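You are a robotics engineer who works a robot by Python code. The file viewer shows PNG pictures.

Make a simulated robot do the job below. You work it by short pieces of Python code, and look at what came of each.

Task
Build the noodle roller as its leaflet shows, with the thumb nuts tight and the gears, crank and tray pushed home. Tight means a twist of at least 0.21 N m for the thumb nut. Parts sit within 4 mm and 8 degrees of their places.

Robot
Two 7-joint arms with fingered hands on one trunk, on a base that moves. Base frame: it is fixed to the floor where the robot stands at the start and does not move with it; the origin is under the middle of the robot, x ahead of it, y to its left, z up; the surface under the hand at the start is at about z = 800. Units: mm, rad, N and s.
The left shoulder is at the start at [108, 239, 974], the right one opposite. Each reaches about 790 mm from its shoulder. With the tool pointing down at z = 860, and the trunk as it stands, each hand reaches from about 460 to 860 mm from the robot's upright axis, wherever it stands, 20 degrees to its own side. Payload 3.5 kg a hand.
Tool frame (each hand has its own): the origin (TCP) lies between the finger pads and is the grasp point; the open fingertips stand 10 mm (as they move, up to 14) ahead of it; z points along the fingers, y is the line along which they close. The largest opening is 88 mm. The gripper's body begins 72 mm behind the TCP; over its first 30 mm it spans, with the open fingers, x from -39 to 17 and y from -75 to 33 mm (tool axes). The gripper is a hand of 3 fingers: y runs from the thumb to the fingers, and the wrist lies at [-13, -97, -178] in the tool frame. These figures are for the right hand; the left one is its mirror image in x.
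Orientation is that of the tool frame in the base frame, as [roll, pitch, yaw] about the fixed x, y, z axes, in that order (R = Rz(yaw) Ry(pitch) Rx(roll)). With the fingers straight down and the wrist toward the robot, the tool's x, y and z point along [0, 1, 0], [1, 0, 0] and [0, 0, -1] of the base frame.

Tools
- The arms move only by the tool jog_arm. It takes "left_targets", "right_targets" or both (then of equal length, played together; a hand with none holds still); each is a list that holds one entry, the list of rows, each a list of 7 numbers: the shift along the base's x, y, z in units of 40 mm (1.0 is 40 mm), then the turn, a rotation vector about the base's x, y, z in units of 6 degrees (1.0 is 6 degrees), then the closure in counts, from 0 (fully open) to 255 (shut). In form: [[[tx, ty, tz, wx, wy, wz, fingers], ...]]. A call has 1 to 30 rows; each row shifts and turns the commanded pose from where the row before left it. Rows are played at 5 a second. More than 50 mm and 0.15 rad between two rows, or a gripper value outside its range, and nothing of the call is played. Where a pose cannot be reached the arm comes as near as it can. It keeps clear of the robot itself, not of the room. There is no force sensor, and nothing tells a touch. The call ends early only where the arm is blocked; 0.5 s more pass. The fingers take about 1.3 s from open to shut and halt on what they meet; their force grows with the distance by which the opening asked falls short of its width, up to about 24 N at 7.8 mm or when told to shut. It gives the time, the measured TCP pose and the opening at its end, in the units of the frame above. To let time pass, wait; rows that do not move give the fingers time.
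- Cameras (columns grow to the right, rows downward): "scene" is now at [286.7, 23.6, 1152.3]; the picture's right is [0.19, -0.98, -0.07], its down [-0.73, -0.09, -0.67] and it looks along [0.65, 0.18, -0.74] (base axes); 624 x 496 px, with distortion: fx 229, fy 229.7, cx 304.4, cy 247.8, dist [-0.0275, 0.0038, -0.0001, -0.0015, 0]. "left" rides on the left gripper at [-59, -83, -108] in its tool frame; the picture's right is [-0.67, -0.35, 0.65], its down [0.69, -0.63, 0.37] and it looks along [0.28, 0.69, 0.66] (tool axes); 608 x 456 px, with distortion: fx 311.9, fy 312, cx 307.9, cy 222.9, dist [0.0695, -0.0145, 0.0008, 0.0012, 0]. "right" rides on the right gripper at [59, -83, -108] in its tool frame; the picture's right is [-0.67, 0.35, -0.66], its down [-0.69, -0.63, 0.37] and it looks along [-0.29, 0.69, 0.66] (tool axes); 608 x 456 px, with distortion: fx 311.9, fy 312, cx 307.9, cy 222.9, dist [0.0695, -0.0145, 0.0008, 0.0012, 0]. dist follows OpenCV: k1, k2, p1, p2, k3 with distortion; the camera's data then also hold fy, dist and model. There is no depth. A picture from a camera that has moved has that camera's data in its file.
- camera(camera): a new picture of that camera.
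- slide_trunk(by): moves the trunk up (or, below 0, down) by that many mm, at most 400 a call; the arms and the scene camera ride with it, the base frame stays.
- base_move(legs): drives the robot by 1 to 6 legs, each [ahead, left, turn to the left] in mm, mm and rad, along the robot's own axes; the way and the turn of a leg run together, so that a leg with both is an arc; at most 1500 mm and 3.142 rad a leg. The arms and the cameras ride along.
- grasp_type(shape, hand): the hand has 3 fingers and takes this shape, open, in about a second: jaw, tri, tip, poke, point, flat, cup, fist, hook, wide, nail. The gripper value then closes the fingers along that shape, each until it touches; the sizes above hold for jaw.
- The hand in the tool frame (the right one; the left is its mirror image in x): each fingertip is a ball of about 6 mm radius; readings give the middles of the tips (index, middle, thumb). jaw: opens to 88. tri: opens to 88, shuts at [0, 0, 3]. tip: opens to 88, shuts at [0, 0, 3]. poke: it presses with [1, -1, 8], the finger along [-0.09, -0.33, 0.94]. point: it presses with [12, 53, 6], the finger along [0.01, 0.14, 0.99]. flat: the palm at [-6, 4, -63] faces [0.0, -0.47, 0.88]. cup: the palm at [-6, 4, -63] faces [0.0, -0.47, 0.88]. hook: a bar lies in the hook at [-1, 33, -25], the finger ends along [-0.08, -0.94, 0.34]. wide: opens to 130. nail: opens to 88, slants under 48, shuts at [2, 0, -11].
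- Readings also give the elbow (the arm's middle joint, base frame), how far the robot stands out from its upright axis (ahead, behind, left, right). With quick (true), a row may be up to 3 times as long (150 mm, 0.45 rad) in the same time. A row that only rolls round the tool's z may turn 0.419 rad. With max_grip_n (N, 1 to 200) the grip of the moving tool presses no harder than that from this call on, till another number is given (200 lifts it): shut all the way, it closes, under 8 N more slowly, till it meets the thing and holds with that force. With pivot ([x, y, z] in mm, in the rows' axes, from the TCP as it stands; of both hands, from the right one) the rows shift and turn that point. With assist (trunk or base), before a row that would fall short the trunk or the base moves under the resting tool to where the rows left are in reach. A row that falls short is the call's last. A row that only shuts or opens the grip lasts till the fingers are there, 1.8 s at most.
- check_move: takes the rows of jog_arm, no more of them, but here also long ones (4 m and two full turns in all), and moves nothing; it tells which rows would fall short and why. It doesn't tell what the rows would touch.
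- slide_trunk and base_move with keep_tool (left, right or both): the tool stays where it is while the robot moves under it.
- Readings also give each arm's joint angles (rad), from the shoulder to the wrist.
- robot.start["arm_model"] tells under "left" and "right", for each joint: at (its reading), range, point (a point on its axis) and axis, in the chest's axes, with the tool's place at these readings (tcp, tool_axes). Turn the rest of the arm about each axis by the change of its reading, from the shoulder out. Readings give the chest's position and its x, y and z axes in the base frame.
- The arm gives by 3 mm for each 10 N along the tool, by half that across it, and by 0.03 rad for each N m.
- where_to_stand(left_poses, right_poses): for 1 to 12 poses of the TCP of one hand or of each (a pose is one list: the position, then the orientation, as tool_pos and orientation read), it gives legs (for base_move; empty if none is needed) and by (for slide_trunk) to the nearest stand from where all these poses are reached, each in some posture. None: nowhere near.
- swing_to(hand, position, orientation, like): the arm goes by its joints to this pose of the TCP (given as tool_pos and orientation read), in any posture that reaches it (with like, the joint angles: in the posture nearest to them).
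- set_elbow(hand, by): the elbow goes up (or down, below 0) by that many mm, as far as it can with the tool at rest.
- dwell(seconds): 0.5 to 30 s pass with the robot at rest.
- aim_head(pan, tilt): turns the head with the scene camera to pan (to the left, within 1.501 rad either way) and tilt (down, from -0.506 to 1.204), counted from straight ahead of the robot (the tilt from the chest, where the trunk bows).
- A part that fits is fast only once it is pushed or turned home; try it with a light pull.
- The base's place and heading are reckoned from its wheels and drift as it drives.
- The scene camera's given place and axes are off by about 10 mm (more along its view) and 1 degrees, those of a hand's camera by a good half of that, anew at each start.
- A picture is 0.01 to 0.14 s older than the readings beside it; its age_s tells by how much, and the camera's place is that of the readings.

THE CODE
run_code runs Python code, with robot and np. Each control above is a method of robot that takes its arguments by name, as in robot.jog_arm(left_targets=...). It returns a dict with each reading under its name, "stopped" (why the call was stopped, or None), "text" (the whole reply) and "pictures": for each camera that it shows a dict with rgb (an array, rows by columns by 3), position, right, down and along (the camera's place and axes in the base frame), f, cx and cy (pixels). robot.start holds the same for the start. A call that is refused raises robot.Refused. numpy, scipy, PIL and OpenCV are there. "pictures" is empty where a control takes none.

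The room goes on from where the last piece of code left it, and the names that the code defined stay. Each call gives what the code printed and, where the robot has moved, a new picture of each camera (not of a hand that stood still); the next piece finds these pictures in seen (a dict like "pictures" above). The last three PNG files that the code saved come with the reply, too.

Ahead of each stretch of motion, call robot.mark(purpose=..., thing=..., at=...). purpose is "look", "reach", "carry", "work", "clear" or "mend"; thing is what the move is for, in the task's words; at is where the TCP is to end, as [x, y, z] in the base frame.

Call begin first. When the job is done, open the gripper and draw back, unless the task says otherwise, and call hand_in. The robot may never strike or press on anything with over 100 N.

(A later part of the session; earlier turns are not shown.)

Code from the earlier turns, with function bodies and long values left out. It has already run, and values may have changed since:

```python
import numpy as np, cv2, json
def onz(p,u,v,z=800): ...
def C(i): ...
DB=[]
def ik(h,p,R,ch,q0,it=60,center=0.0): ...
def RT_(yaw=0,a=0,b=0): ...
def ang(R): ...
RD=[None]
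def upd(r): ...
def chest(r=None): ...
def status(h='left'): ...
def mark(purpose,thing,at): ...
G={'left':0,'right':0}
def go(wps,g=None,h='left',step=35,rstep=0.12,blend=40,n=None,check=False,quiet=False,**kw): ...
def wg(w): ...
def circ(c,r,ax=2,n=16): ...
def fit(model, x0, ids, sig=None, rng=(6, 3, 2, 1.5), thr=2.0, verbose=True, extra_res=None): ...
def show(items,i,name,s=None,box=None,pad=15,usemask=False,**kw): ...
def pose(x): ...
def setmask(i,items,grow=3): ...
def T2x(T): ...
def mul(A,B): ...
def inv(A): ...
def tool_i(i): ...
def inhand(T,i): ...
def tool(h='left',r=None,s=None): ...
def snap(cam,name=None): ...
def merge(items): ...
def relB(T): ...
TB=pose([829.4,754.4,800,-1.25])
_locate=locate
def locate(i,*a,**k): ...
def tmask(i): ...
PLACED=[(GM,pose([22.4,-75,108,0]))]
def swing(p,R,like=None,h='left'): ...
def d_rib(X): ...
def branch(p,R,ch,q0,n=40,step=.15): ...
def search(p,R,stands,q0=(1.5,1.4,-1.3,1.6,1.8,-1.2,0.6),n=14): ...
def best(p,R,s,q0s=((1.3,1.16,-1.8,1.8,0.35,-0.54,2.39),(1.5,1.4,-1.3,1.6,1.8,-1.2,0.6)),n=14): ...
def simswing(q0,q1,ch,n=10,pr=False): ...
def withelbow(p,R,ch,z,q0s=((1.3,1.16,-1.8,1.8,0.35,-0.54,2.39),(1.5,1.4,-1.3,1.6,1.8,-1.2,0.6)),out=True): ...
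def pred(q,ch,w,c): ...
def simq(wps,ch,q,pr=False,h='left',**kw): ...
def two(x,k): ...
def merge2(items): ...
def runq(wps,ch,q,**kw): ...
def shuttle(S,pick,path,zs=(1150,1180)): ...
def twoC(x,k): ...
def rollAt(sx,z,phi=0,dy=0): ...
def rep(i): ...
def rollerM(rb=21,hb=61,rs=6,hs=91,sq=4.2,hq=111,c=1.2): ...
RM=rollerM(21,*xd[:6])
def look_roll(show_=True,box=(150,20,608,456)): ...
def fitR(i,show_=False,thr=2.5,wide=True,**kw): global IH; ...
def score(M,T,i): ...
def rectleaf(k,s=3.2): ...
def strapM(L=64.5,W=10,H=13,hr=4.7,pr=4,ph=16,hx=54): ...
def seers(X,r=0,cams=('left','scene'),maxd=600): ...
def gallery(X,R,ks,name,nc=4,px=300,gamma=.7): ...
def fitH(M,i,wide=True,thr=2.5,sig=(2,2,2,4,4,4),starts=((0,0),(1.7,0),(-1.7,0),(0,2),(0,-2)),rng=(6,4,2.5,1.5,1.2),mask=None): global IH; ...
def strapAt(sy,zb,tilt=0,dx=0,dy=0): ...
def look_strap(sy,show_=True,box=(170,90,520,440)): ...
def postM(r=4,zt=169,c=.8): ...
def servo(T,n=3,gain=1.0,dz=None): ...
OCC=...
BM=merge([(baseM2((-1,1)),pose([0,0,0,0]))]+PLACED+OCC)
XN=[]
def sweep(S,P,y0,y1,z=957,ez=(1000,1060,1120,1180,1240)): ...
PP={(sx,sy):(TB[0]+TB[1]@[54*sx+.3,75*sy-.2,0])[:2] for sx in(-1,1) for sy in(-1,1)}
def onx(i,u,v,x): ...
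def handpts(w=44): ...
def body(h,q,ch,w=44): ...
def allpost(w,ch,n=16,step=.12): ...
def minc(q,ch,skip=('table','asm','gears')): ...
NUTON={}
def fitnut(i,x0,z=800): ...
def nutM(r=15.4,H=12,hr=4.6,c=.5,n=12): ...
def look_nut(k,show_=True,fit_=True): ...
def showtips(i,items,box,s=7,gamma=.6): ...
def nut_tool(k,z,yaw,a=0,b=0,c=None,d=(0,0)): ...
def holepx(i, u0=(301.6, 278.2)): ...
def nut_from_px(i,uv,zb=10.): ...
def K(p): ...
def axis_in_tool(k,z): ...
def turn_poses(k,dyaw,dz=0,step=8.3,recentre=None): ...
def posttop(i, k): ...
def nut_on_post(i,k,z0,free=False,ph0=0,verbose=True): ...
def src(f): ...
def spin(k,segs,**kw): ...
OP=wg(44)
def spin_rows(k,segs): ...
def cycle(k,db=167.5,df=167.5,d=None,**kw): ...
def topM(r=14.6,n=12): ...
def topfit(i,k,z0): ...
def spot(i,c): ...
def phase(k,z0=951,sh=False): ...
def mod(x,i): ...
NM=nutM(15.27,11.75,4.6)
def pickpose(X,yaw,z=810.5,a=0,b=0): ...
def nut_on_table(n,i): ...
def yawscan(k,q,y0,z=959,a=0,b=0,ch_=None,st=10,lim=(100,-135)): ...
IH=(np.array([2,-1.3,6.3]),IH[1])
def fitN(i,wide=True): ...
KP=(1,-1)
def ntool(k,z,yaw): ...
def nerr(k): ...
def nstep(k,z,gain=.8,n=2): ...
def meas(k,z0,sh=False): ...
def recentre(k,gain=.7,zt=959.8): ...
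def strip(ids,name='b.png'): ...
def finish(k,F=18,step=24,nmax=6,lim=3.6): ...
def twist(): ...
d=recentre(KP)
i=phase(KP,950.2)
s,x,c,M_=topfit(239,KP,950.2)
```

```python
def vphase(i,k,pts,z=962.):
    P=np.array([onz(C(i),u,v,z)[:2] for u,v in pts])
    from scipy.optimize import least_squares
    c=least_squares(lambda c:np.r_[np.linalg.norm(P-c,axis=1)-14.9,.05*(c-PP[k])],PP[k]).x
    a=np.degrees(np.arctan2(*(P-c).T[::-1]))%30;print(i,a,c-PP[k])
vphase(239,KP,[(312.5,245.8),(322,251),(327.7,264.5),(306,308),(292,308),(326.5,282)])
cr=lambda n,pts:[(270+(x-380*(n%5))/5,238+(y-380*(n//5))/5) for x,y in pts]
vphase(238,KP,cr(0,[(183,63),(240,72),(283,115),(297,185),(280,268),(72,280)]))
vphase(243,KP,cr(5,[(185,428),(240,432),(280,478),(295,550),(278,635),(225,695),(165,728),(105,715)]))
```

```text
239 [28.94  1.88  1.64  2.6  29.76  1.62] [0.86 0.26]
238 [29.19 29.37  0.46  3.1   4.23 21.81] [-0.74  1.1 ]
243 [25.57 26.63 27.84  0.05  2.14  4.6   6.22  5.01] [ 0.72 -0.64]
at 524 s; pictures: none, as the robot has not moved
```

```python
NUTON[KP]=16;ch=chest();qc=np.array(RD[0]['left_joint angles']);p,R=tool()
wp=pickpose(np.array(XN[2][:2])+[1,2.5],-103,810.8)
lift=[(p+[0,0,24],R),(p+[-45,-35,45],RT_(-62))]
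qa=simq(lift,ch,qc)
for ez in (1190,1210,1230):
    e=withelbow(wp[0]+[0,0,60],wp[1],ch,ez,q0s=([0.34,1.5,-1.0,1.82,1.97,-0.35,-0.73],));print(e[0],e[1].round(),simswing(qa,e[0],ch,pr=ez==1210));simq([wp],ch,e[0])
print('jog only');q1=simq(lift+[(np.array([740,520,975.]),RT_(-90)),(wp[0]+[5,5,90],wp[1]),(wp[0]+[0,0,60],wp[1])],ch,qc);simq([wp],ch,q1)
```

```text
err 0.0 margin 0.41 j1 {'wall': 51, 'sill': 18, 'asm': -3} end [-0.74  1.21  0.85  1.61  2.13 -1.3  -0.26] elb [ 541.  854. 1167.]
[ 0.06  1.56 -0.53  1.94  1.99 -0.6  -0.61] [ 644.  746. 1191.] {'leaf': 55, 'wall': 95, 'sill': 66, 'table': 59, 'guard': 162, 'rib': 62, 'asm': 34, 'gears': 246}
  err 0.0 margin 0.59 j4 {'leaf': 33, 'table': -1, 'rib': 48} end [ 0.08  1.39 -0.6   1.81  1.9  -0.6  -0.67] elb [ 639.  740. 1138.]
   [ 836.  642. 1005.] [-62.   0.   0.] [ 541.  854. 1167.] {'leaf': 145, 'wall': 95, 'sill': 66, 'table': 193, 'guard': 167, 'rib': 229, 'asm': 34, 'gears': 246}
   [826. 591. 983.] [-68.  -1.  -1.] [ 559.  839. 1161.] {'leaf': 131, 'wall': 104, 'sill': 71, 'table': 170, 'guard': 163, 'rib': 201, 'asm': 47, 'gears': 255}
   [812. 545. 964.] [-74.  -2.  -2.] [ 575.  825. 1159.] {'leaf': 112, 'wall': 119, 'sill': 86, 'table': 151, 'guard': 163, 'rib': 176, 'asm': 73, 'gears': 250}
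   [794. 506. 947.] [-79.  -2.  -2.] [ 591.  810. 1158.] {'leaf': 96, 'wall': 135, 'sill': 104, 'table': 134, 'guard': 167, 'rib': 154, 'asm': 105, 'gears': 250}
   [775. 473. 933.] [-85.  -2.  -3.] [ 604.  796. 1160.] {'leaf': 83, 'wall': 144, 'sill': 121, 'table': 120, 'guard': 172, 'rib': 135, 'asm': 109, 'gears': 253}
   [755. 447. 920.] [-89.  -2.  -3.] [ 616.  782. 1165.] {'leaf': 74, 'wall': 156, 'sill': 128, 'table': 106, 'guard': 179, 'rib': 120, 'asm': 109, 'gears': 259}
   [736. 428. 908.] [-93.  -2.  -3.] [ 627.  769. 1171.] {'leaf': 69, 'wall': 169, 'sill': 139, 'table': 95, 'guard': 188, 'rib': 107, 'asm': 111, 'gears': 267}
   [718. 416. 897.] [-97.  -2.  -2.] [ 635.  758. 1179.] {'leaf': 67, 'wall': 182, 'sill': 150, 'table': 84, 'guard': 198, 'rib': 95, 'asm': 115, 'gears': 277}
   [703. 410. 887.] [-99.  -1.  -2.] [ 642.  749. 1189.] {'leaf': 66, 'wall': 194, 'sill': 161, 'table': 74, 'guard': 209, 'rib': 84, 'asm': 119, 'gears': 289}
   [690. 410. 878.] [-102.   -1.   -1.] [ 648.  740. 1200.] {'leaf': 64, 'wall': 205, 'sill': 172, 'table': 66, 'guard': 220, 'rib': 73, 'asm': 122, 'gears': 295}
   [680. 415. 871.] [-103.    0.    0.] [ 651.  734. 1212.] {'leaf': 61, 'wall': 214, 'sill': 181, 'table': 59, 'guard': 230, 'rib': 62, 'asm': 123, 'gears': 301}
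[ 0.22  1.63 -0.74  1.95  2.07 -0.5  -0.7 ] [ 651.  734. 1212.] {'leaf': 61, 'wall': 95, 'sill': 66, 'table': 59, 'guard': 163, 'rib': 62, 'asm': 34, 'gears': 246}
  err 0.0 margin 0.58 j4 {'leaf': 41, 'table': -1, 'rib': 48} end [ 0.21  1.46 -0.8   1.81  1.98 -0.48 -0.76] elb [ 650.  728. 1160.]
[ 0.44  1.68 -1.02  1.96  2.17 -0.41 -0.81] [ 657.  722. 1229.] {'leaf': 64, 'wall': 95, 'sill': 66, 'table': 59, 'guard': 161, 'rib': 62, 'asm': 34, 'gears': 246}
  err 0.1 margin 0.57 j4 {'leaf': 50, 'table': -1, 'rib': 48} end [ 0.39  1.52 -1.06  1.82  2.12 -0.37 -0.89] elb [ 660.  713. 1181.]
jog only
  err 0.0 margin 0.42 j1 {'leaf': 11, 'wall': 51, 'sill': 18, 'table': 59, 'rib': 62, 'asm': -3} end [-0.15  1.15 -0.03  1.92  1.81 -1.12 -0.39] elb [ 599.  767. 1086.]
  err 0.0 margin 0.60 j4 {'leaf': 10, 'table': -1, 'guard': 67, 'rib': 48} end [-0.11  1.02 -0.11  1.79  1.72 -1.08 -0.53] elb [ 583.  755. 1048.]
at 524 s; pictures: none, as the robot has not moved
```

```python
e=withelbow(wp[0]+[0,0,60],wp[1],ch,1215,q0s=([0.34,1.5,-1.0,1.82,1.97,-0.35,-0.73],))
mark('clear','thumb nut',lift[-1][0]);go(lift,g=wg(47),step=26,blend=8)
mark('reach','thumb nut',wp[0]);swing(wp[0]+[0,0,60],wp[1],like=e[0])
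i=snap('left');x=nut_on_table(2,i);show([(NM,pose([x[0],x[1],803.6,x[2]]))],i,'a.png',s=6,pad=25);print(tool())
```

```text
left tcp [ 836.27  641.75 1004.8 ] ang [-61.69  -0.06  -0.03] w 46.1 q [-0.752, 1.197, 0.869, 1.62, 2.128, -1.3, -0.26] elb [ 538.  852. 1169.] rob [169.58 480.81 -54.48] tr [-288.0, 167.0] t 525.4  
left tcp [679.31 414.02 871.3 ] ang [-103.11   -0.11    0.09] w 46.3 q [0.209, 1.66, -0.749, 1.97, 2.086, -0.478, -0.709] elb [ 652.  732. 1220.] rob [169.58 480.81 -54.48] tr [-288.0, 167.0] t 527.7  
nut (5.552642822265625, array([680.74, 408.35,  11.37]))
(array([681.17, 413.52, 871.51]), array([[ 0.97, -0.23, -0.  ],
       [-0.23, -0.97,  0.  ],
       [-0.  , -0.  , -1.  ]]))
at 528 s; pictures: scene, left, a.png
```

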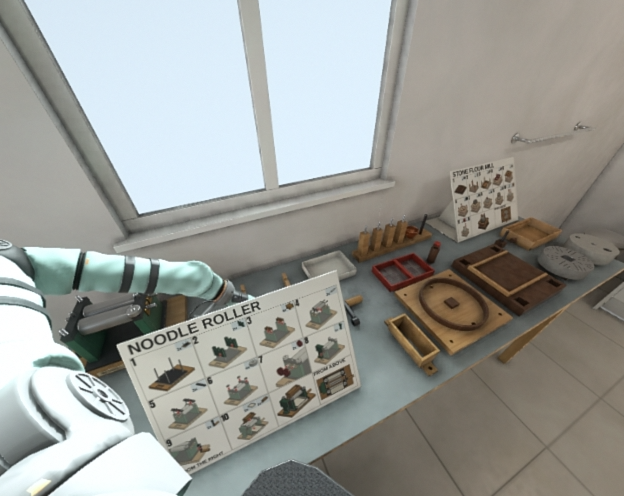

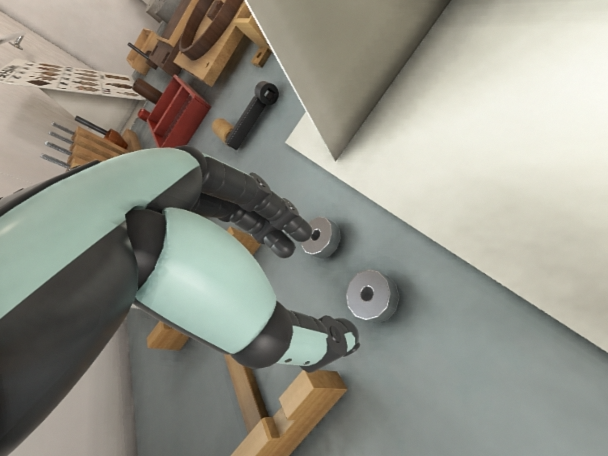

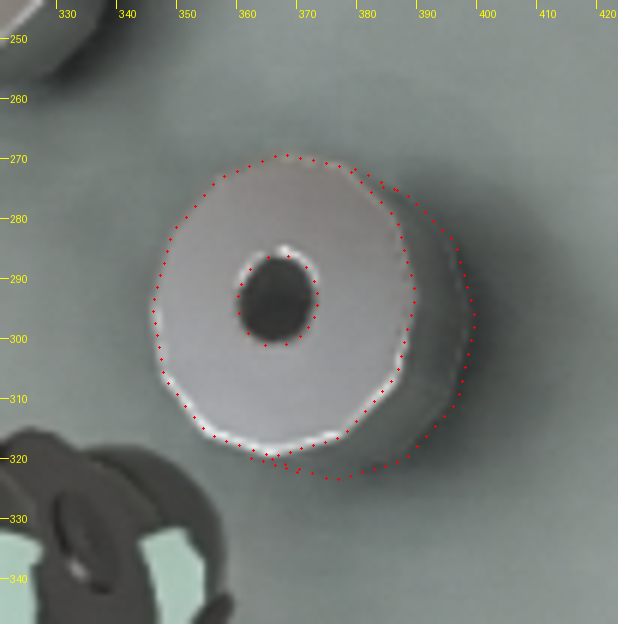

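```python
iH=i
def fitnutz(i,x0,sz=8):
    b=None
    for ph in (0,10,20):
        m=lambda x,k:(NM,pose([x[0],x[1],x[3],x[2]]))
        x=fit(m,[x0[0],x0[1],x0[2]+ph,803.6],[i],sig=[8,8,10,sz],rng=(6,4,2,1.5,1.2),verbose=False);s=score(*m(x,i),i)
        if b is None or s>b[0]: b=(s,x)
    print('nutz',i,b);return b[1]
fitnutz(204,[687.5,478,5]);fitnutz(205,[686,479,6]);fitnutz(iH,x)
print(onz(C(iH),316,235,815.3),XN[3], onz(C(204),309,249,815.3),XN[2])
for j in (204,iH): print(j,tool_i(j)[0],DB[j]['rd']['left_tool_pos'],C(j)['position'],DB[j].get('d'))
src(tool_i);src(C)
```

```text
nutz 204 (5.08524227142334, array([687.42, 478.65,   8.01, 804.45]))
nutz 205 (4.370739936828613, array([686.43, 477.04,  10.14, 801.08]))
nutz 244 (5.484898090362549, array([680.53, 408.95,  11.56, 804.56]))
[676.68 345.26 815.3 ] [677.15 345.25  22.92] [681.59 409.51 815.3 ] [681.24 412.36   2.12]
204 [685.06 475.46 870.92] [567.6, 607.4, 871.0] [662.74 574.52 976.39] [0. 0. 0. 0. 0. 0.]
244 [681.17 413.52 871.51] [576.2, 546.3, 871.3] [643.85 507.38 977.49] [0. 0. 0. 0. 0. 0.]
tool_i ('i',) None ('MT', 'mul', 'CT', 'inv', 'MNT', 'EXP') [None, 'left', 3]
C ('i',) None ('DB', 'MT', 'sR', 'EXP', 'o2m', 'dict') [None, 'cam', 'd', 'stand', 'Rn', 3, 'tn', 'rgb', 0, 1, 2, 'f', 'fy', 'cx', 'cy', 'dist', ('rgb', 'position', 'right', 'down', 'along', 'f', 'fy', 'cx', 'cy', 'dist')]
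at 528 s; pictures: none, as the robot has not moved
```

```python
qc=np.array(RD[0]['left_joint angles'])
wp=pickpose(x,-96,811.2);q1=simq([wp],ch,qc)
go([(wp[0]+[0,0,18],wp[1]),wp],step=16,blend=5)
i=snap('left');x2=fitnut(i,x,z=803.6);p,R=tool();print('nut in tool',R.T@(np.array([x2[0],x2[1],803.6])-p),p,ang(R));show([(NM,pose([x2[0],x2[1],803.6,x2[2]]))],i,'a.png',s=6,pad=25)
```

```text
err 0.0 margin 0.55 j4 {'leaf': 39, 'table': -1, 'rib': 48} end [ 0.28  1.49 -0.9   1.86  1.72 -0.36 -0.44] elb [ 654.  722. 1169.]
left tcp [678.23 407.3  810.4 ] ang [-95.95  -0.23  -0.21] w 46.3 q [0.255, 1.504, -0.888, 1.885, 1.717, -0.344, -0.438] elb [ 652.  723. 1171.] rob [169.58 480.81 -54.48] tr [-288.0, 167.0] t 529.1  
nut (4.106112003326416, array([680.24, 408.58,  38.04]))
nut in tool [ 1.99 -1.46  7.39] [678.15 407.36 811.01] [-95.93  -0.24  -0.24]
at 529 s; pictures: scene, left, a.png
```

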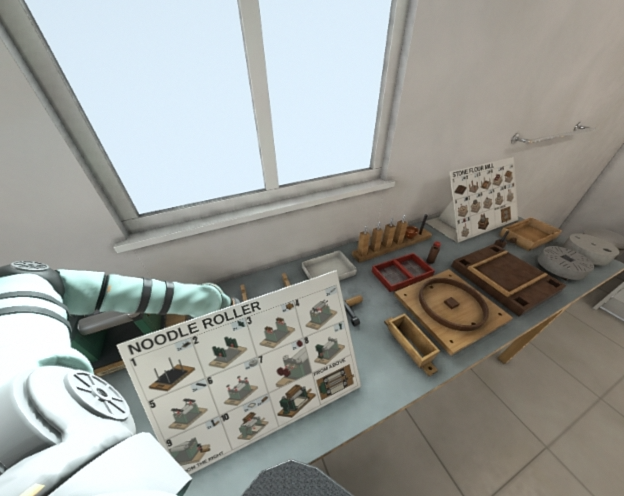

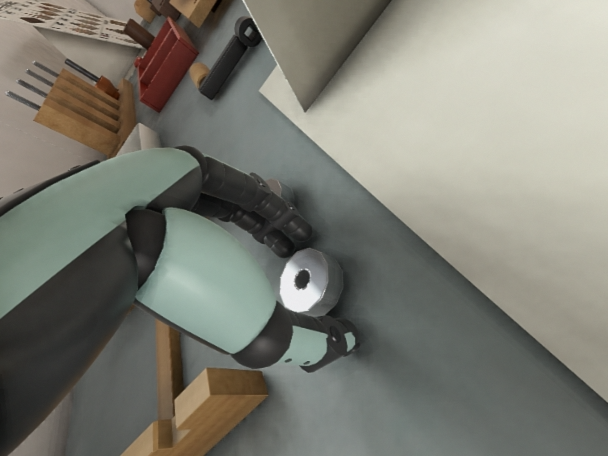

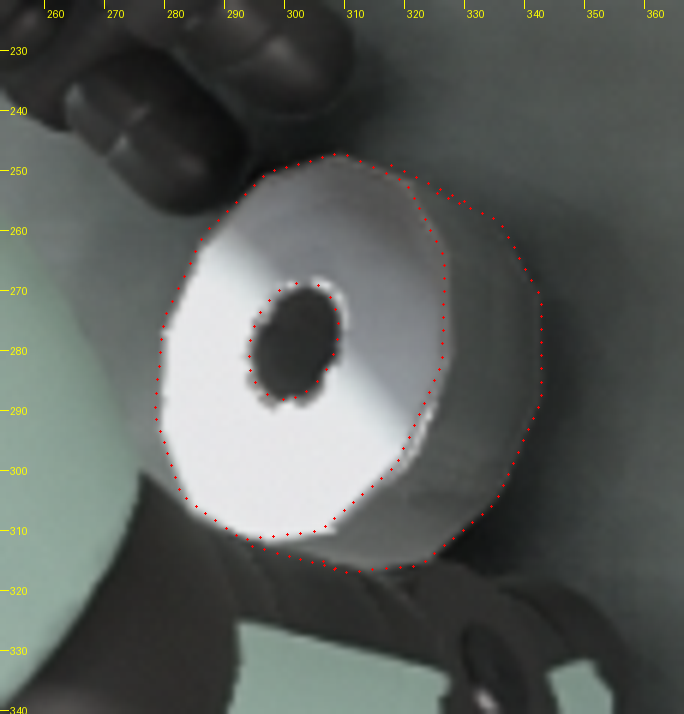

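```python
def close_nut():
    global IH
    r=upd(robot.jog_arm(left_targets=[[[0,0,0,0,0,0,255],[0,0,0,0,0,0,255]]],max_grip_n=9));G['left']=255;status();print(RD[0]['left_fingertips'])
    i=snap('left');IH=inhand(pose([x2[0],x2[1],803.6,x2[2]]),i);IH=(np.array([2,-1.5,IH[0][2]]),IH[1]);fitN(i);return i
i=close_nut()
KP=(-1,1);qc=np.array(RD[0]['left_joint angles']);p,R=tool()
wh=nut_tool(KP,976,66)
for lz,hz in ((120,50),(150,40),(180,30)):
    lift=[(p+[0,0,45],R),(p+[18,22,lz],R)];qa=simq(lift,ch,qc)
    wv=(wh[0]+[-20,-25,hz],wh[1]);qb,e=ik('left',*wv,ch,np.array([-0.7,0.95,0.95,2.0,1.5,-2.4,2.4]),it=60);print(qb,e,simswing(qa,qb,ch,pr=lz==150));q2=simq([wh,nut_tool(KP,952,66)],ch,qb)
o=yawscan(KP,q2,66,st=15,lim=(85,-120))
```

```text
left tcp [678.34 407.37 810.6 ] ang [-95.95  -0.17  -0.21] w 22.4 q [0.255, 1.506, -0.888, 1.885, 1.716, -0.344, -0.438] elb [ 657.  725. 1169.] rob [169.58 480.81 -54.48] tr [-288.0, 167.0] t 530.8  
[[-5.0, 15.6, 3.6], [10.6, 17.6, 2.9], [-0.3, -19.0, 1.7]]
score [7.22, 7.26, 7.01] dx [-0.01 -0.13 -0.08  9.73 -0.07 -0.69] IH [ 2.08 -1.4   7.73]
  tilt in hand [-0.77 -0.12]
  err 0.0 margin 0.48 j4 {'leaf': 40, 'table': 10, 'rib': 47} end [ 0.16  1.87 -0.68  2.03  2.33 -0.41 -0.77] elb [ 639.  739. 1283.]
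[-0.84  0.98  1.07  2.04  1.75 -2.56  2.66] 0.03514743387012951 {'leaf': 6, 'wall': 167, 'sill': 137, 'table': 110, 'guard': 138, 'rib': 68, 'asm': -4, 'gears': 168}
  err 0.0 margin 0.31 j6 {'guard': 68, 'asm': 3} end [-0.62  0.8   0.95  1.89  1.29 -2.33  2.3 ] elb [ 471.  852. 1067.]
  err 0.0 margin 0.36 j5 {'leaf': 33, 'table': 11, 'rib': 47} end [ 0.19  1.97 -0.68  2.07  2.5  -0.43 -0.85] elb [ 630.  736. 1312.]
   [696. 429. 961.] [-96.  -0.  -0.] [ 630.  736. 1312.] {'leaf': 34, 'wall': 209, 'sill': 193, 'table': 149, 'guard': 265, 'rib': 87, 'asm': 178, 'gears': 356}
   [657. 424. 955.] [-93. -12.   3.] [ 638.  738. 1285.] {'leaf': 16, 'wall': 216, 'sill': 197, 'table': 140, 'guard': 260, 'rib': 79, 'asm': 184, 'gears': 364}
   [632. 429. 953.] [-87. -20.  10.] [ 641.  745. 1257.] {'leaf': 11, 'wall': 221, 'sill': 200, 'table': 133, 'guard': 252, 'rib': 82, 'asm': 184, 'gears': 351}
   [623. 440. 953.] [-76. -24.  19.] [ 638.  755. 1230.] {'leaf': 14, 'wall': 222, 'sill': 202, 'table': 129, 'guard': 234, 'rib': 87, 'asm': 178, 'gears': 327}
   [628. 457. 952.] [-62. -23.  28.] [ 630.  769. 1205.] {'leaf': 20, 'wall': 220, 'sill': 202, 'table': 125, 'guard': 214, 'rib': 75, 'asm': 171, 'gears': 300}
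   [645. 481. 952.] [-46. -18.  34.] [ 617.  785. 1182.] {'leaf': 29, 'wall': 216, 'sill': 199, 'table': 123, 'guard': 192, 'rib': 68, 'asm': 164, 'gears': 276}
   [671. 514. 952.] [-28. -10.  37.] [ 598.  803. 1163.] {'leaf': 47, 'wall': 210, 'sill': 191, 'table': 123, 'guard': 173, 'rib': 72, 'asm': 137, 'gears': 255}
   [703. 561. 956.] [-8. -2. 34.] [ 574.  823. 1148.] {'leaf': 71, 'wall': 197, 'sill': 165, 'table': 128, 'guard': 152, 'rib': 96, 'asm': 79, 'gears': 240}
   [734. 625. 966.] [15.  4. 26.] [ 546.  843. 1138.] {'leaf': 83, 'wall': 176, 'sill': 143, 'table': 141, 'guard': 137, 'rib': 141, 'asm': 6, 'gears': 211}
   [756. 708. 987.] [41.  6. 14.] [ 513.  862. 1133.] {'leaf': 103, 'wall': 166, 'sill': 135, 'table': 167, 'guard': 133, 'rib': 182, 'asm': 20, 'gears': 167}
   [ 760.  806. 1024.] [66. -0.  0.] [ 477.  879. 1133.] {'leaf': 132, 'wall': 175, 'sill': 161, 'table': 212, 'guard': 139, 'rib': 217, 'asm': 46, 'gears': 176}
[-0.82  0.96  1.04  2.04  1.71 -2.53  2.64] 0.020064542350013728 {'leaf': 11, 'wall': 166, 'sill': 135, 'table': 123, 'guard': 133, 'rib': 68, 'asm': 6, 'gears': 167}
  err 0.0 margin 0.34 j6 {'asm': 3} end [-0.64  0.81  0.94  1.89  1.3  -2.31  2.31] elb [ 470.  855. 1072.]
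  err 0.0 margin 0.22 j5 {'leaf': 29, 'table': 11, 'rib': 47} end [ 0.26  2.06 -0.72  2.09  2.64 -0.46 -0.9 ] elb [ 619.  734. 1338.]
[-0.8   0.94  1.02  2.04  1.66 -2.51  2.62] 0.014777302367433229 {'leaf': 27, 'wall': 165, 'sill': 134, 'table': 128, 'guard': 127, 'rib': 70, 'asm': 12, 'gears': 166}
  err 0.0 margin 0.37 j6 {'asm': 3} end [-0.65  0.82  0.94  1.89  1.3  -2.3   2.31] elb [ 470.  857. 1075.]
   -114 [-0.63  1.19  0.86  0.89  2.77 -2.42 -1.13] m 0.09 j5 {} [ 550.  843. 1149.]
   -99 [-0.69  1.1   0.96  1.01  2.64 -2.21 -1.01] m 0.22 j5 {} [ 526.  856. 1139.]
   -84 [-0.74  1.    1.04  1.15  2.5  -2.   -0.88] m 0.36 j5 {} [ 499.  868. 1128.]
   -69 [-0.78  0.91  1.1   1.29  2.35 -1.79 -0.72] m 0.37 j1 {} [ 472.  875. 1118.]
   -54 [-0.81  0.83  1.13  1.44  2.17 -1.6  -0.52] m 0.34 j1 {} [ 447.  880. 1110.]
   -39 [-0.84  0.76  1.14  1.57  1.98 -1.44 -0.28] m 0.31 j1 {} [ 425.  883. 1104.]
   -24 [-0.86  0.71  1.13  1.7   1.75 -1.33  0.03] m 0.29 j1 {} [ 409.  884. 1100.]
   -9 [-0.87  0.68  1.11  1.81  1.52 -1.31  0.39] m 0.28 j1 {} [ 400.  883. 1095.]
   6 [-0.85  0.66  1.09  1.89  1.32 -1.39  0.79] m 0.30 j1 {} [ 400.  881. 1089.]
   21 [-0.82  0.68  1.06  1.95  1.19 -1.55  1.17] m 0.33 j1 {} [ 409.  877. 1083.]
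   36 [-0.77  0.71  1.02  1.97  1.15 -1.77  1.55] m 0.38 j1 {} [ 424.  872. 1079.]
   51 [-0.71  0.76  0.98  1.95  1.18 -2.03  1.92] m 0.44 j1 {} [ 445.  865. 1075.]
   66 [-0.65  0.81  0.94  1.9   1.31 -2.31  2.32] m 0.50 j1 {} [ 468.  857. 1075.]
   81 [-0.6   0.88  0.89  1.82  1.54 -2.61  2.77] m 0.23 j7 {} [ 492.  849. 1078.]
at 531 s; pictures: scene, left
```

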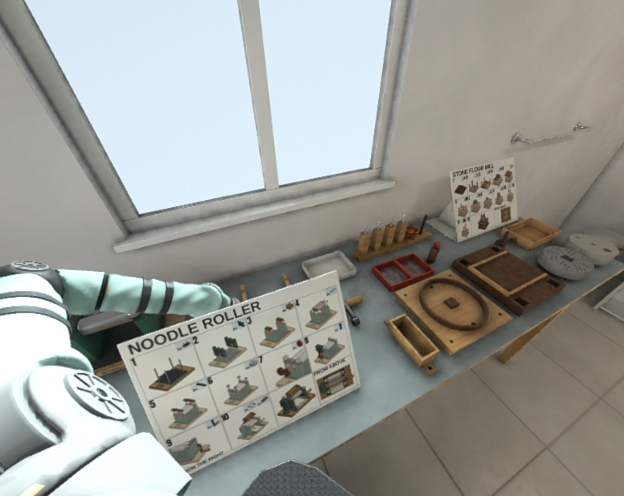

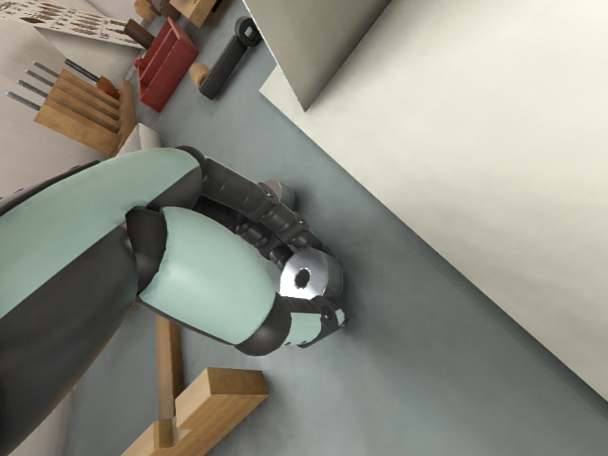

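```python
import io,contextlib
def quiet(f,*a,**k):
    b=io.StringIO()
    with contextlib.redirect_stdout(b): r=f(*a,**k)
    return r,b.getvalue()
wv=(wh[0]+[-15,-22,45],wh[1]);qb,e=ik('left',*wv,ch,np.array([-0.78,0.97,1.0,2.03,1.7,-2.5,2.62]),it=60)
for via,yw in (((750,500,960),-80),((770,540,990),-80),((770,560,1000),-60),((790,540,1000),-70),((760,500,990),-60),((780,600,1010),-70)):
    lift=[(p+[0,0,35],R),(p+[25,25,95],RT_(-92)),(np.array(via,float),RT_(yw))];qa,t=quiet(simq,lift,ch,qc);print(via,yw,t.strip());print('     swing',{k:v for k,v in simswing(qa,qb,ch,n=16).items() if v<90})
```

```text
(750, 500, 960) -80 err 0.1 margin 0.02 j5 {'leaf': 41, 'table': 10, 'rib': 47} end [ 0.72  2.09 -1.39  2.    2.84 -0.35 -1.15] elb [ 607.  756. 1334.]
     swing {'leaf': 15, 'rib': 61, 'asm': -7}
(770, 540, 990) -80 err 0.1 margin 0.02 j5 {'leaf': 41, 'table': 11, 'rib': 47} end [ 1.09  2.19 -1.7   1.92  2.84 -0.58 -1.11] elb [ 582.  781. 1336.]
     swing {'leaf': 28, 'rib': 72, 'asm': -7}
(770, 560, 1000) -60 err 0.1 margin 0.02 j5 {'leaf': 41, 'table': 10, 'rib': 47} end [ 0.78  2.29 -1.5   2.06  2.84 -0.27 -0.96] elb [ 561.  776. 1371.]
     swing {'leaf': 23, 'rib': 62, 'asm': -7}
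(790, 540, 1000) -70 err 0.1 margin 0.02 j5 {'leaf': 41, 'table': 11, 'rib': 47} end [ 0.88  2.19 -1.51  1.91  2.84 -0.47 -0.99] elb [ 583.  773. 1349.]
     swing {'leaf': 34, 'rib': 73, 'asm': -7}
(760, 500, 990) -60 err 0.0 margin 0.18 j5 {'leaf': 41, 'table': 10, 'rib': 47} end [ 0.28  2.24 -0.98  2.11  2.68 -0.09 -0.72] elb [ 591.  735. 1378.]
     swing {'leaf': 23, 'rib': 68, 'asm': -6}
(780, 600, 1010) -70 err 0.1 margin 0.02 j5 {'leaf': 41, 'table': 11, 'rib': 47, 'asm': 47} end [ 1.19  2.33 -1.82  1.9   2.84 -0.63 -1.04] elb [ 545.  807. 1344.]
     swing {'leaf': 38, 'rib': 78, 'asm': -7}
at 531 s; pictures: none, as the robot has not moved
```

```python
lift=[(p+[0,0,35],R),(p+[14,12,75],R)];qa=simq(lift,ch,qc)
for via,yw,q0 in (((790,690,1030),-30,[-0.8,1.0,1.0,1.9,1.8,-1.4,0.2]),((800,720,1040),-20,[-0.75,.95,1.0,1.8,1.7,-1.5,0.3]),((800,660,1020),-45,[-0.74,1.1,0.9,1.7,2.0,-1.4,-0.1]),((790,760,1050),0,[-0.8,.9,1.1,1.9,1.6,-1.6,0.8])):
    wv=(np.array(via,float),RT_(yw));qb,e=ik('left',*wv,ch,np.array(q0),it=60);print(via,qb,'swing',{k:v for k,v in simswing(qa,qb,ch,n=16).items() if v<90})
    q2=simq([(wh[0]+[-5,-15,28],RT_(58)),wh],ch,qb)
```

```text
err 0.0 margin 0.54 j4 {'leaf': 41, 'table': 9, 'rib': 47} end [ 0.22  1.71 -0.77  1.98  2.04 -0.41 -0.59] elb [ 649.  736. 1235.]
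(790, 690, 1030) [-0.89  0.96  1.1   1.98  1.73 -1.37  0.48] swing {'leaf': 37, 'table': 74, 'rib': 67, 'asm': 33}
  err 0.0 margin 0.02 j1 {'asm': 18} end [-1.1   1.12  0.91  1.89  1.47 -1.92  2.44] elb [ 483.  889. 1206.]
(800, 720, 1040) [-0.85  0.92  1.15  1.95  1.67 -1.49  0.63] swing {'leaf': 39, 'sill': 87, 'table': 74, 'rib': 67, 'asm': 36}
  err 0.0 margin 0.09 j1 {'asm': 18} end [-1.04  1.08  0.92  1.9   1.47 -1.99  2.43] elb [ 480.  889. 1189.]
(800, 660, 1020) [-0.86  1.05  1.01  1.89  1.87 -1.3   0.18] swing {'leaf': 49, 'table': 74, 'rib': 67, 'asm': 33}
  err 0.0 margin 0.02 j1 {'asm': 18} end [-1.1   1.12  0.91  1.89  1.47 -1.92  2.44] elb [ 483.  889. 1206.]
(790, 760, 1050) [-0.88  0.87  1.21  2.02  1.55 -1.63  1.01] swing {'leaf': 30, 'table': 74, 'rib': 67, 'asm': 31}
  err 0.0 margin 0.13 j1 {'asm': 18} end [-0.99  1.05  0.92  1.9   1.46 -2.04  2.43] elb [ 478.  888. 1176.]
at 531 s; pictures: none, as the robot has not moved
```

```python
for via,yw in (((800,720,1040),-20),((805,740,1050),0),((810,700,1040),10)):
    wv=(np.array(via,float),RT_(yw));B=branch(*wv,ch,np.array([-0.85,0.92,1.15,1.95,1.67,-1.49,0.63]),12,.12)
    for ez in (1070,1095,1120):
        b=min(B,key=lambda b:abs(b[1][2]-ez));qb=b[0];q2,t=quiet(simq,[(wh[0]+[-5,-15,28],RT_(58)),wh],ch,qb)
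        print(via,yw,qb,b[1].round(),{k:v for k,v in simswing(qa,qb,ch,n=16).items() if v<70},t.strip())
```

```text
(800, 720, 1040) -20 [-0.56  0.81  1.21  1.96  1.68 -1.85  0.67] [ 483.  846. 1066.] {'leaf': 33, 'guard': 66, 'rib': 67, 'asm': 54} err 0.0 margin 0.42 j1 {'guard': 66, 'asm': 18} end [-0.7   0.88  0.98  1.91  1.41 -2.35  2.37] elb [ 475.  865. 1095.]
(800, 720, 1040) -20 [-0.7   0.87  1.17  1.96  1.67 -1.67  0.65] [ 473.  867. 1099.] {'leaf': 36, 'rib': 67, 'asm': 47} err 0.0 margin 0.25 j1 {'asm': 18} end [-0.87  0.98  0.94  1.9   1.45 -2.17  2.41] elb [ 476.  882. 1143.]
(800, 720, 1040) -20 [-0.77  0.9   1.16  1.96  1.67 -1.58  0.64] [ 469.  876. 1116.] {'leaf': 37, 'rib': 67, 'asm': 42} err 0.0 margin 0.17 j1 {'asm': 18} end [-0.95  1.03  0.92  1.9   1.46 -2.08  2.42] elb [ 477.  887. 1166.]
(805, 740, 1050) 0 [-0.54  0.83  1.21  2.    1.54 -1.98  1.06] [ 488.  845. 1068.] {'leaf': 28, 'guard': 66, 'rib': 67, 'asm': 59} err 0.0 margin 0.46 j4 {'guard': 67, 'asm': 18} end [-0.66  0.85  0.99  1.91  1.4  -2.4   2.36] elb [ 476.  859. 1083.]
(805, 740, 1050) 0 [-0.7   0.88  1.18  2.    1.54 -1.8   1.06] [ 477.  867. 1101.] {'leaf': 30, 'rib': 67, 'asm': 47} err 0.0 margin 0.29 j1 {'asm': 18} end [-0.83  0.95  0.94  1.9   1.44 -2.21  2.4 ] elb [ 475.  879. 1131.]
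(805, 740, 1050) 0 [-0.77  0.91  1.17  2.    1.53 -1.72  1.06] [ 472.  876. 1119.] {'leaf': 31, 'rib': 67, 'asm': 42} err 0.0 margin 0.21 j1 {'asm': 18} end [-0.91  1.    0.93  1.9   1.45 -2.12  2.41] elb [ 476.  884. 1154.]
(810, 700, 1040) 10 [-0.52  0.9   1.05  2.07  1.45 -2.05  1.43] [ 508.  840. 1077.] {'leaf': 20, 'rib': 67, 'asm': 52} err 0.0 margin 0.43 j4 {'asm': 18} end [-0.68  0.86  0.98  1.91  1.41 -2.38  2.36] elb [ 475.  862. 1088.]
(810, 700, 1040) 10 [-0.6   0.94  1.04  2.07  1.45 -1.97  1.44] [ 504.  851. 1095.] {'leaf': 21, 'rib': 67, 'asm': 49} err 0.0 margin 0.37 j1 {'asm': 18} end [-0.76  0.91  0.96  1.91  1.43 -2.29  2.38] elb [ 475.  872. 1111.]
(810, 700, 1040) 10 [-0.68  0.98  1.04  2.06  1.45 -1.88  1.45] [ 502.  861. 1114.] {'leaf': 23, 'rib': 67, 'asm': 46} err 0.0 margin 0.29 j1 {'asm': 18} end [-0.84  0.96  0.94  1.9   1.44 -2.2   2.4 ] elb [ 475.  879. 1133.]
at 531 s; pictures: none, as the robot has not moved
```

```python
wv=(np.array([800,720,1040.]),RT_(-20));qb,e=ik('left',*wv,ch,np.array([-0.6,0.83,1.2,1.96,1.68,-1.8,0.66]),it=60);print({k:v for k,v in simswing(qa,qb,ch,n=16).items() if v<70})
mark('carry','thumb nut',nut_tool(KP,955,66)[0])
go(lift,step=28,blend=15)
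swing(*wv,like=qb)
wh=ntool(KP,980,66)
go([(wh[0]+[0,-12,24],RT_(56)),wh],step=22,rstep=.14,blend=10)
i=look_nut(KP);print('err',nerr(KP),RD[0]['left_fingertips'],holepx(i))
```

```text
{'leaf': 34, 'rib': 67, 'asm': 52}
left tcp [692.21 419.62 886.9 ] ang [-96.01  -0.17  -0.15] w 22.4 q [0.192, 1.737, -0.749, 2.004, 2.053, -0.379, -0.6] elb [ 651.  736. 1240.] rob [169.58 480.81 -54.48] tr [-288.0, 167.0] t 532.2  
left tcp [ 799.3   719.24 1039.7 ] ang [-19.98  -0.11  -0.09] w 21.7 q [-0.661, 0.841, 1.199, 1.969, 1.682, -1.728, 0.651] elb [ 478.  861. 1087.] rob [169.58 480.81 -54.48] tr [-288.0, 167.0] t 535.8  
left tcp [781.12 831.35 989.2 ] ang [66.08  0.29 -0.15] w 21.7 q [-0.826, 0.946, 0.967, 1.909, 1.454, -2.243, 2.4] elb [ 478.  875. 1133.] rob [169.58 480.81 -54.48] tr [-288.0, 167.0] t 538.6  
score [7.6, 7.36, 7.68] dx [-0.24 -0.15 -0.12 -5.92  0.14  1.19] IH [ 2.06 -1.12  7.84]
  tilt in hand [0.21 0.58]
fit [-1.35 -0.48  0.44 -0.   -0.03  0.15] n [349] med 0.22 sd [0.18 0.2  0.18 0.05 0.05 0.04]
nut vs post [  0.17   0.76 982.11] tilt [0.44 0.37] phase 23.8 d [-1.35 -0.48  0.44]
err [ -0.03   1.29 982.11] [[-5.4, 14.5, 3.2], [9.6, 16.5, 3.1], [-0.9, -18.4, 2.2]] (array([302.34, 277.66]), array([13.57, 20.57]))
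at 539 s; pictures: scene, left, a.png
```

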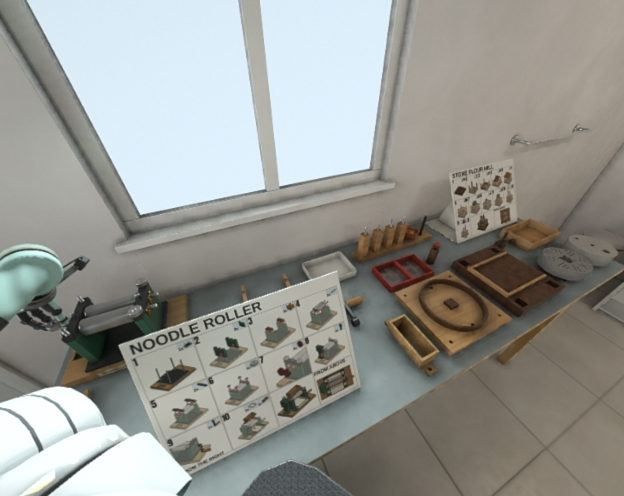

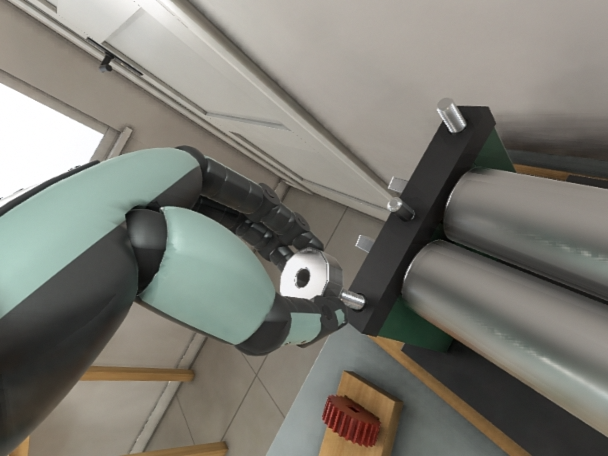

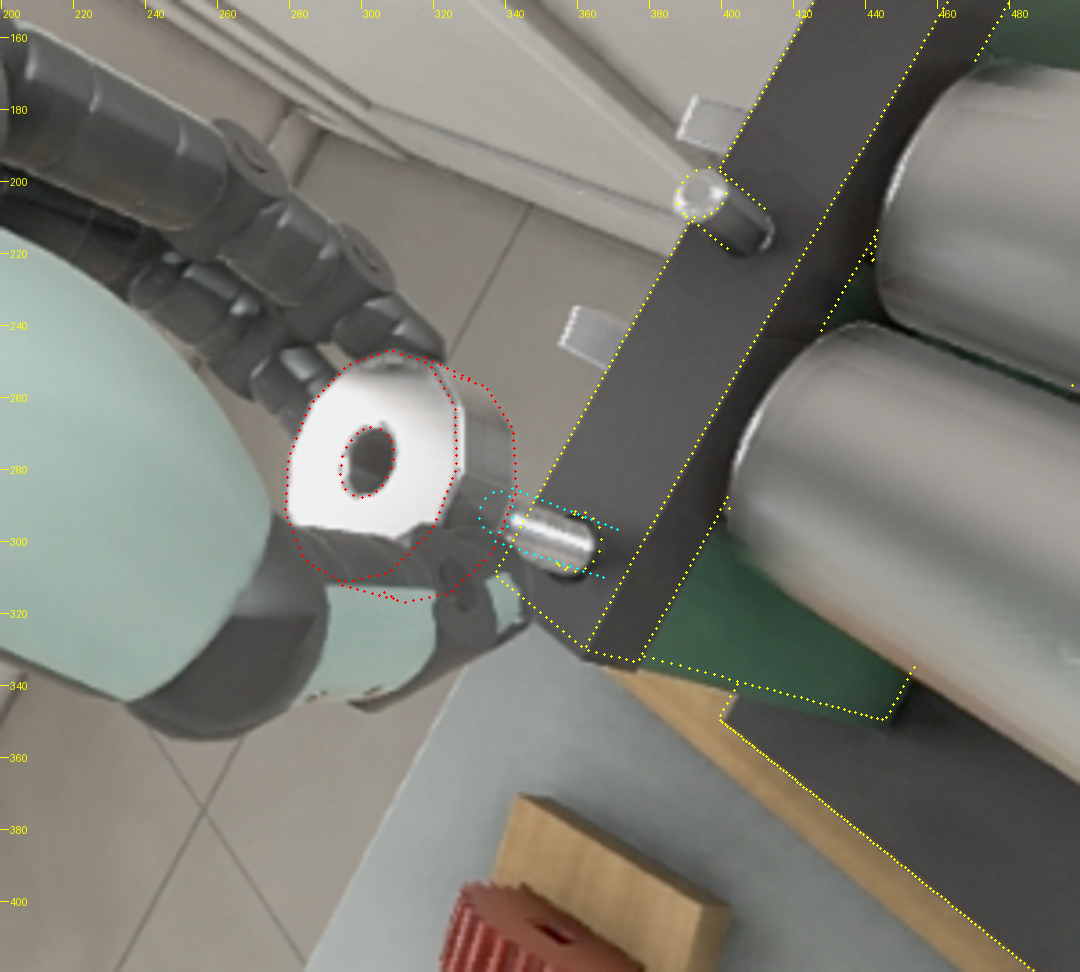

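```python
iF=i
def postfoot(r=3.85): return dict(E=circ([0,0,146.9],r,2,12)+circ([0,0,167.2],r-.9,2,12),cyl=[([0,0,147],[0,0,166.3],r)])
show([(postfoot(),(np.array([*PP[KP],800.]),np.eye(3))),(BM,TB)],iF,'a.png',box=(320,270,390,340),s=14,gamma=.7)
show([(postfoot(),(np.array([*PP[(1,1)],800.]),np.eye(3))),(BM,TB)],iF,'b.png',box=(420,85,510,165),s=11,gamma=.7)
print(PP)
```

```text
{(-1, -1): array([774.17, 680.39]), (-1, 1): array([777.34, 830.35]), (1, -1): array([882.05, 678.03]), (1, 1): array([885.32, 828.  ])}
at 539 s; pictures: a.png, b.png
```

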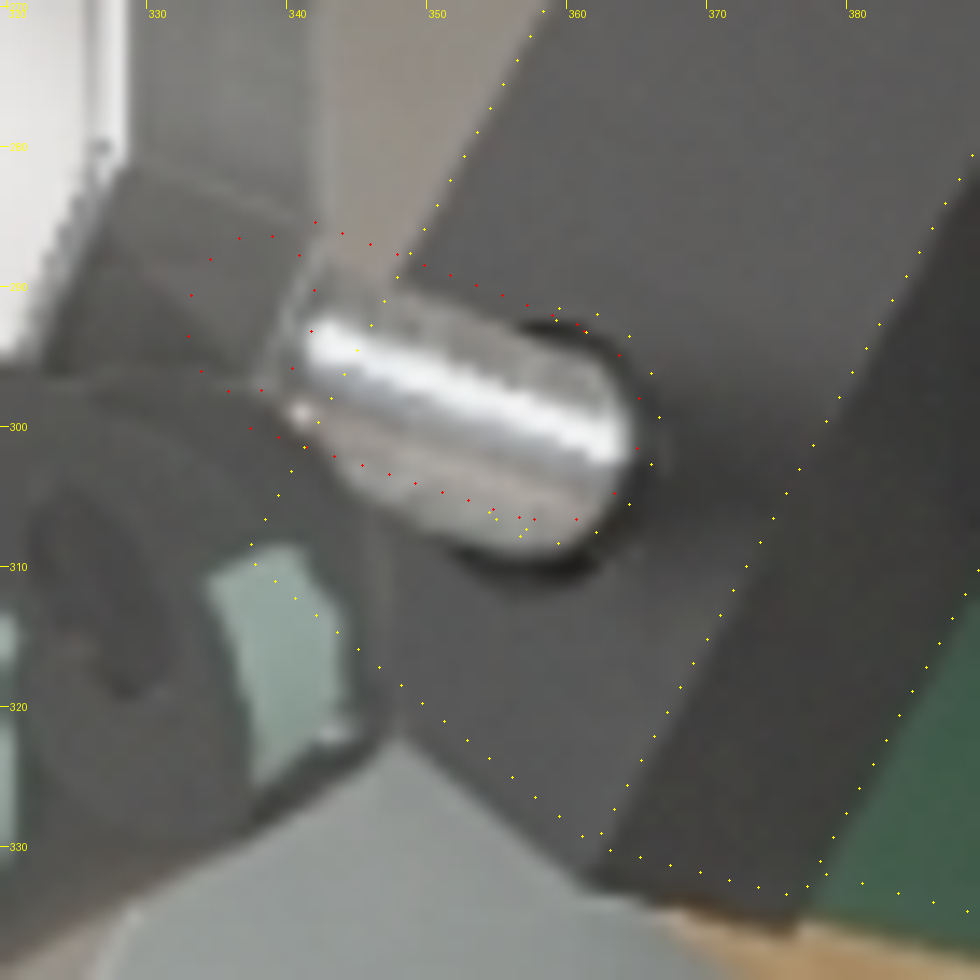

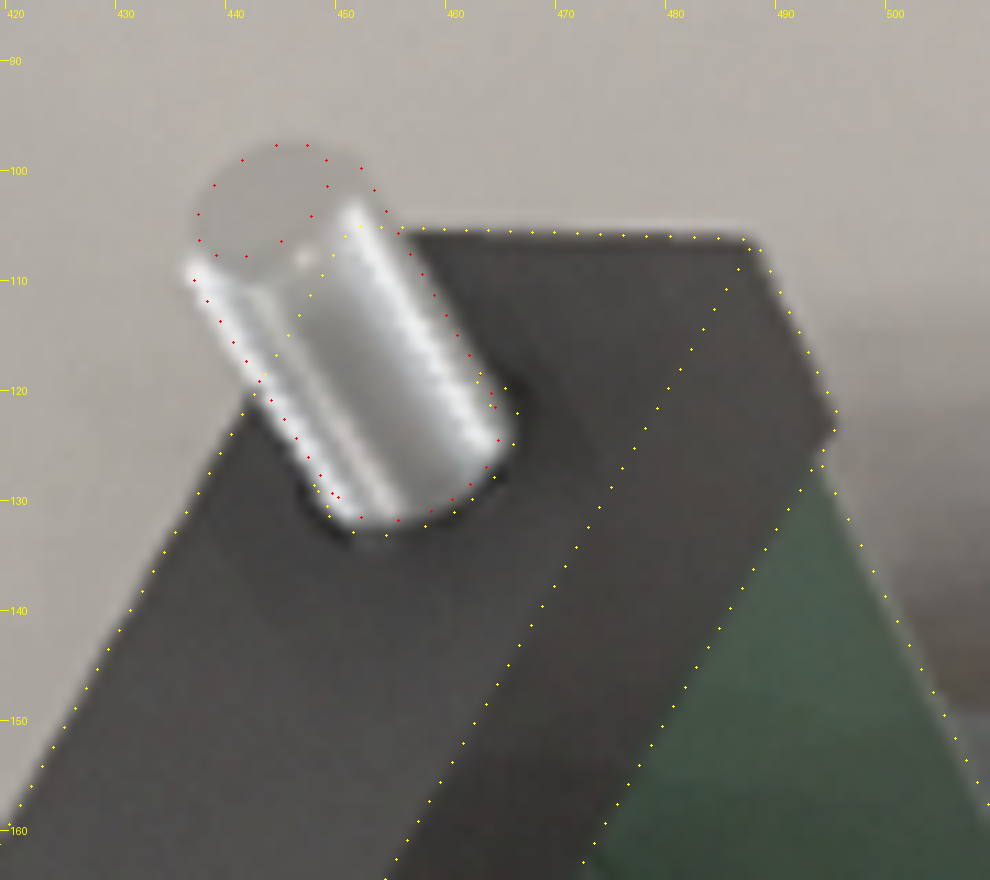

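```python
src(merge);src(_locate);print(type(PLACED),len(PLACED),type(OCC),len(OCC),[ (T2x(t[1]).round(1)) for t in PLACED] if isinstance(PLACED,list) else PLACED.keys());print(RM.keys(),RM['cyl'],BM.keys(),OCC)
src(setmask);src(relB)
```

```text
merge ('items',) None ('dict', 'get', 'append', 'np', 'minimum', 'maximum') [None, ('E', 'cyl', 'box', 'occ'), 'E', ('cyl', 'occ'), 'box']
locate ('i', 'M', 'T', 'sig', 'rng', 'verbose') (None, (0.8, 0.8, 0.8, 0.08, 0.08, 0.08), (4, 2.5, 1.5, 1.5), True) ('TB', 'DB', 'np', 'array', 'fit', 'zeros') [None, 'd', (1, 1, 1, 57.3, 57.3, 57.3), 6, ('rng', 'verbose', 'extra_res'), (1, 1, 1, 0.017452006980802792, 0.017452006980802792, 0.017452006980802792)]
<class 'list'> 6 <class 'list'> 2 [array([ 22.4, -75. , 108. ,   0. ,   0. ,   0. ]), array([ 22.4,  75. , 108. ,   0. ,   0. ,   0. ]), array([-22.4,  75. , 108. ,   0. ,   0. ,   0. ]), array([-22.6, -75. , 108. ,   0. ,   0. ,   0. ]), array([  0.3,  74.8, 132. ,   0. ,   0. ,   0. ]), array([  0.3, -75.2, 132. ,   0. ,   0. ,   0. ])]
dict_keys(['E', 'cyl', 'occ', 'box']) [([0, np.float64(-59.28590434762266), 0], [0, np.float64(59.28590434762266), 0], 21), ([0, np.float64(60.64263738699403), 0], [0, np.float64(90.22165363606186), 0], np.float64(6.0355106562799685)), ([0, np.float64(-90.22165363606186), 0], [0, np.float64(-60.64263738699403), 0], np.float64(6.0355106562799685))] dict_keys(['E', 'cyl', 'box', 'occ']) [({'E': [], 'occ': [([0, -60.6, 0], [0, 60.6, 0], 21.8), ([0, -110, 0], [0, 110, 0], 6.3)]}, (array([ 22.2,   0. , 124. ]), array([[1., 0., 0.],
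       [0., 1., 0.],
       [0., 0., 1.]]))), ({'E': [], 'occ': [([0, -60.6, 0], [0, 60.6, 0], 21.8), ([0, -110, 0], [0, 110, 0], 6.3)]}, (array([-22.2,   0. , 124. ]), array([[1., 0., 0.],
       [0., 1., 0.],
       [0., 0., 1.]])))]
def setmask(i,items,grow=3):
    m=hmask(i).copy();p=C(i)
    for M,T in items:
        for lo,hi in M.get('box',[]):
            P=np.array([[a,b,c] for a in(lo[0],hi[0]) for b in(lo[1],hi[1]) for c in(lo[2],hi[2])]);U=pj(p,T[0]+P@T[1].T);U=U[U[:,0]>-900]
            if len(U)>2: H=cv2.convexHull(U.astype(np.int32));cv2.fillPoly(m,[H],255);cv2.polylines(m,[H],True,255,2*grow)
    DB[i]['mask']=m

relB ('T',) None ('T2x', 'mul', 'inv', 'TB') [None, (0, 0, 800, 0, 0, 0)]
at 539 s; pictures: none, as the robot has not moved
```

```python
def inB(P,z=800.): return mul(inv(TB),(np.array([*P,z]),np.eye(3)))
rollB=dict(E=[],cyl=[([0,-59.3,0],[0,59.3,0],21)],box=[])
def buildBM2(skip=()):
    it=[(BM,(np.zeros(3),np.eye(3)))]
    for k in PP:
        if k in NUTON and k not in skip: it.append((dict(E=[],cyl=[([0,0,151],[0,0,161.8],15.0)],box=[]),inB(PP[k])))
        elif k not in skip: it.append((dict(E=[],cyl=[([0,0,148],[0,0,166],3.95)],box=[]),inB(PP[k])))
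    return merge(it)
BM2=buildBM2()
d0=DB[iF]['d'].copy()
for rng in ((5,3,2,1.5,1.5),(8,6,4,3,2,1.5)):
    DB[iF]['d']=d0.copy();locate(iF,BM2,rng=rng);print(DB[iF]['d'],nerr(KP))
show([(postfoot(),(np.array([*PP[KP],800.]),np.eye(3))),(BM2,TB)],iF,'a.png',box=(300,60,608,456),s=3.2,gamma=.7)
show([(postfoot(),(np.array([*PP[KP],800.]),np.eye(3))),(BM2,TB)],iF,'b.png',box=(320,270,390,340),s=14,gamma=.7)
```

```text
fit [ 0.03 -0.06 -0.02 -0.   -0.    0.01] n [353] med 0.22 sd [0.18 0.2  0.18 0.05 0.05 0.04]
[-1.32 -0.54  0.42 -0.   -0.    0.  ] [  0.01   1.28 982.13]
fit [ 0.02 -0.02 -0.02  0.   -0.    0.01] n [358] med 0.21 sd [0.18 0.2  0.18 0.05 0.05 0.04]
[-1.33 -0.51  0.42  0.   -0.    0.  ] [ -0.     1.29 982.13]
at 539 s; pictures: a.png, b.png
```

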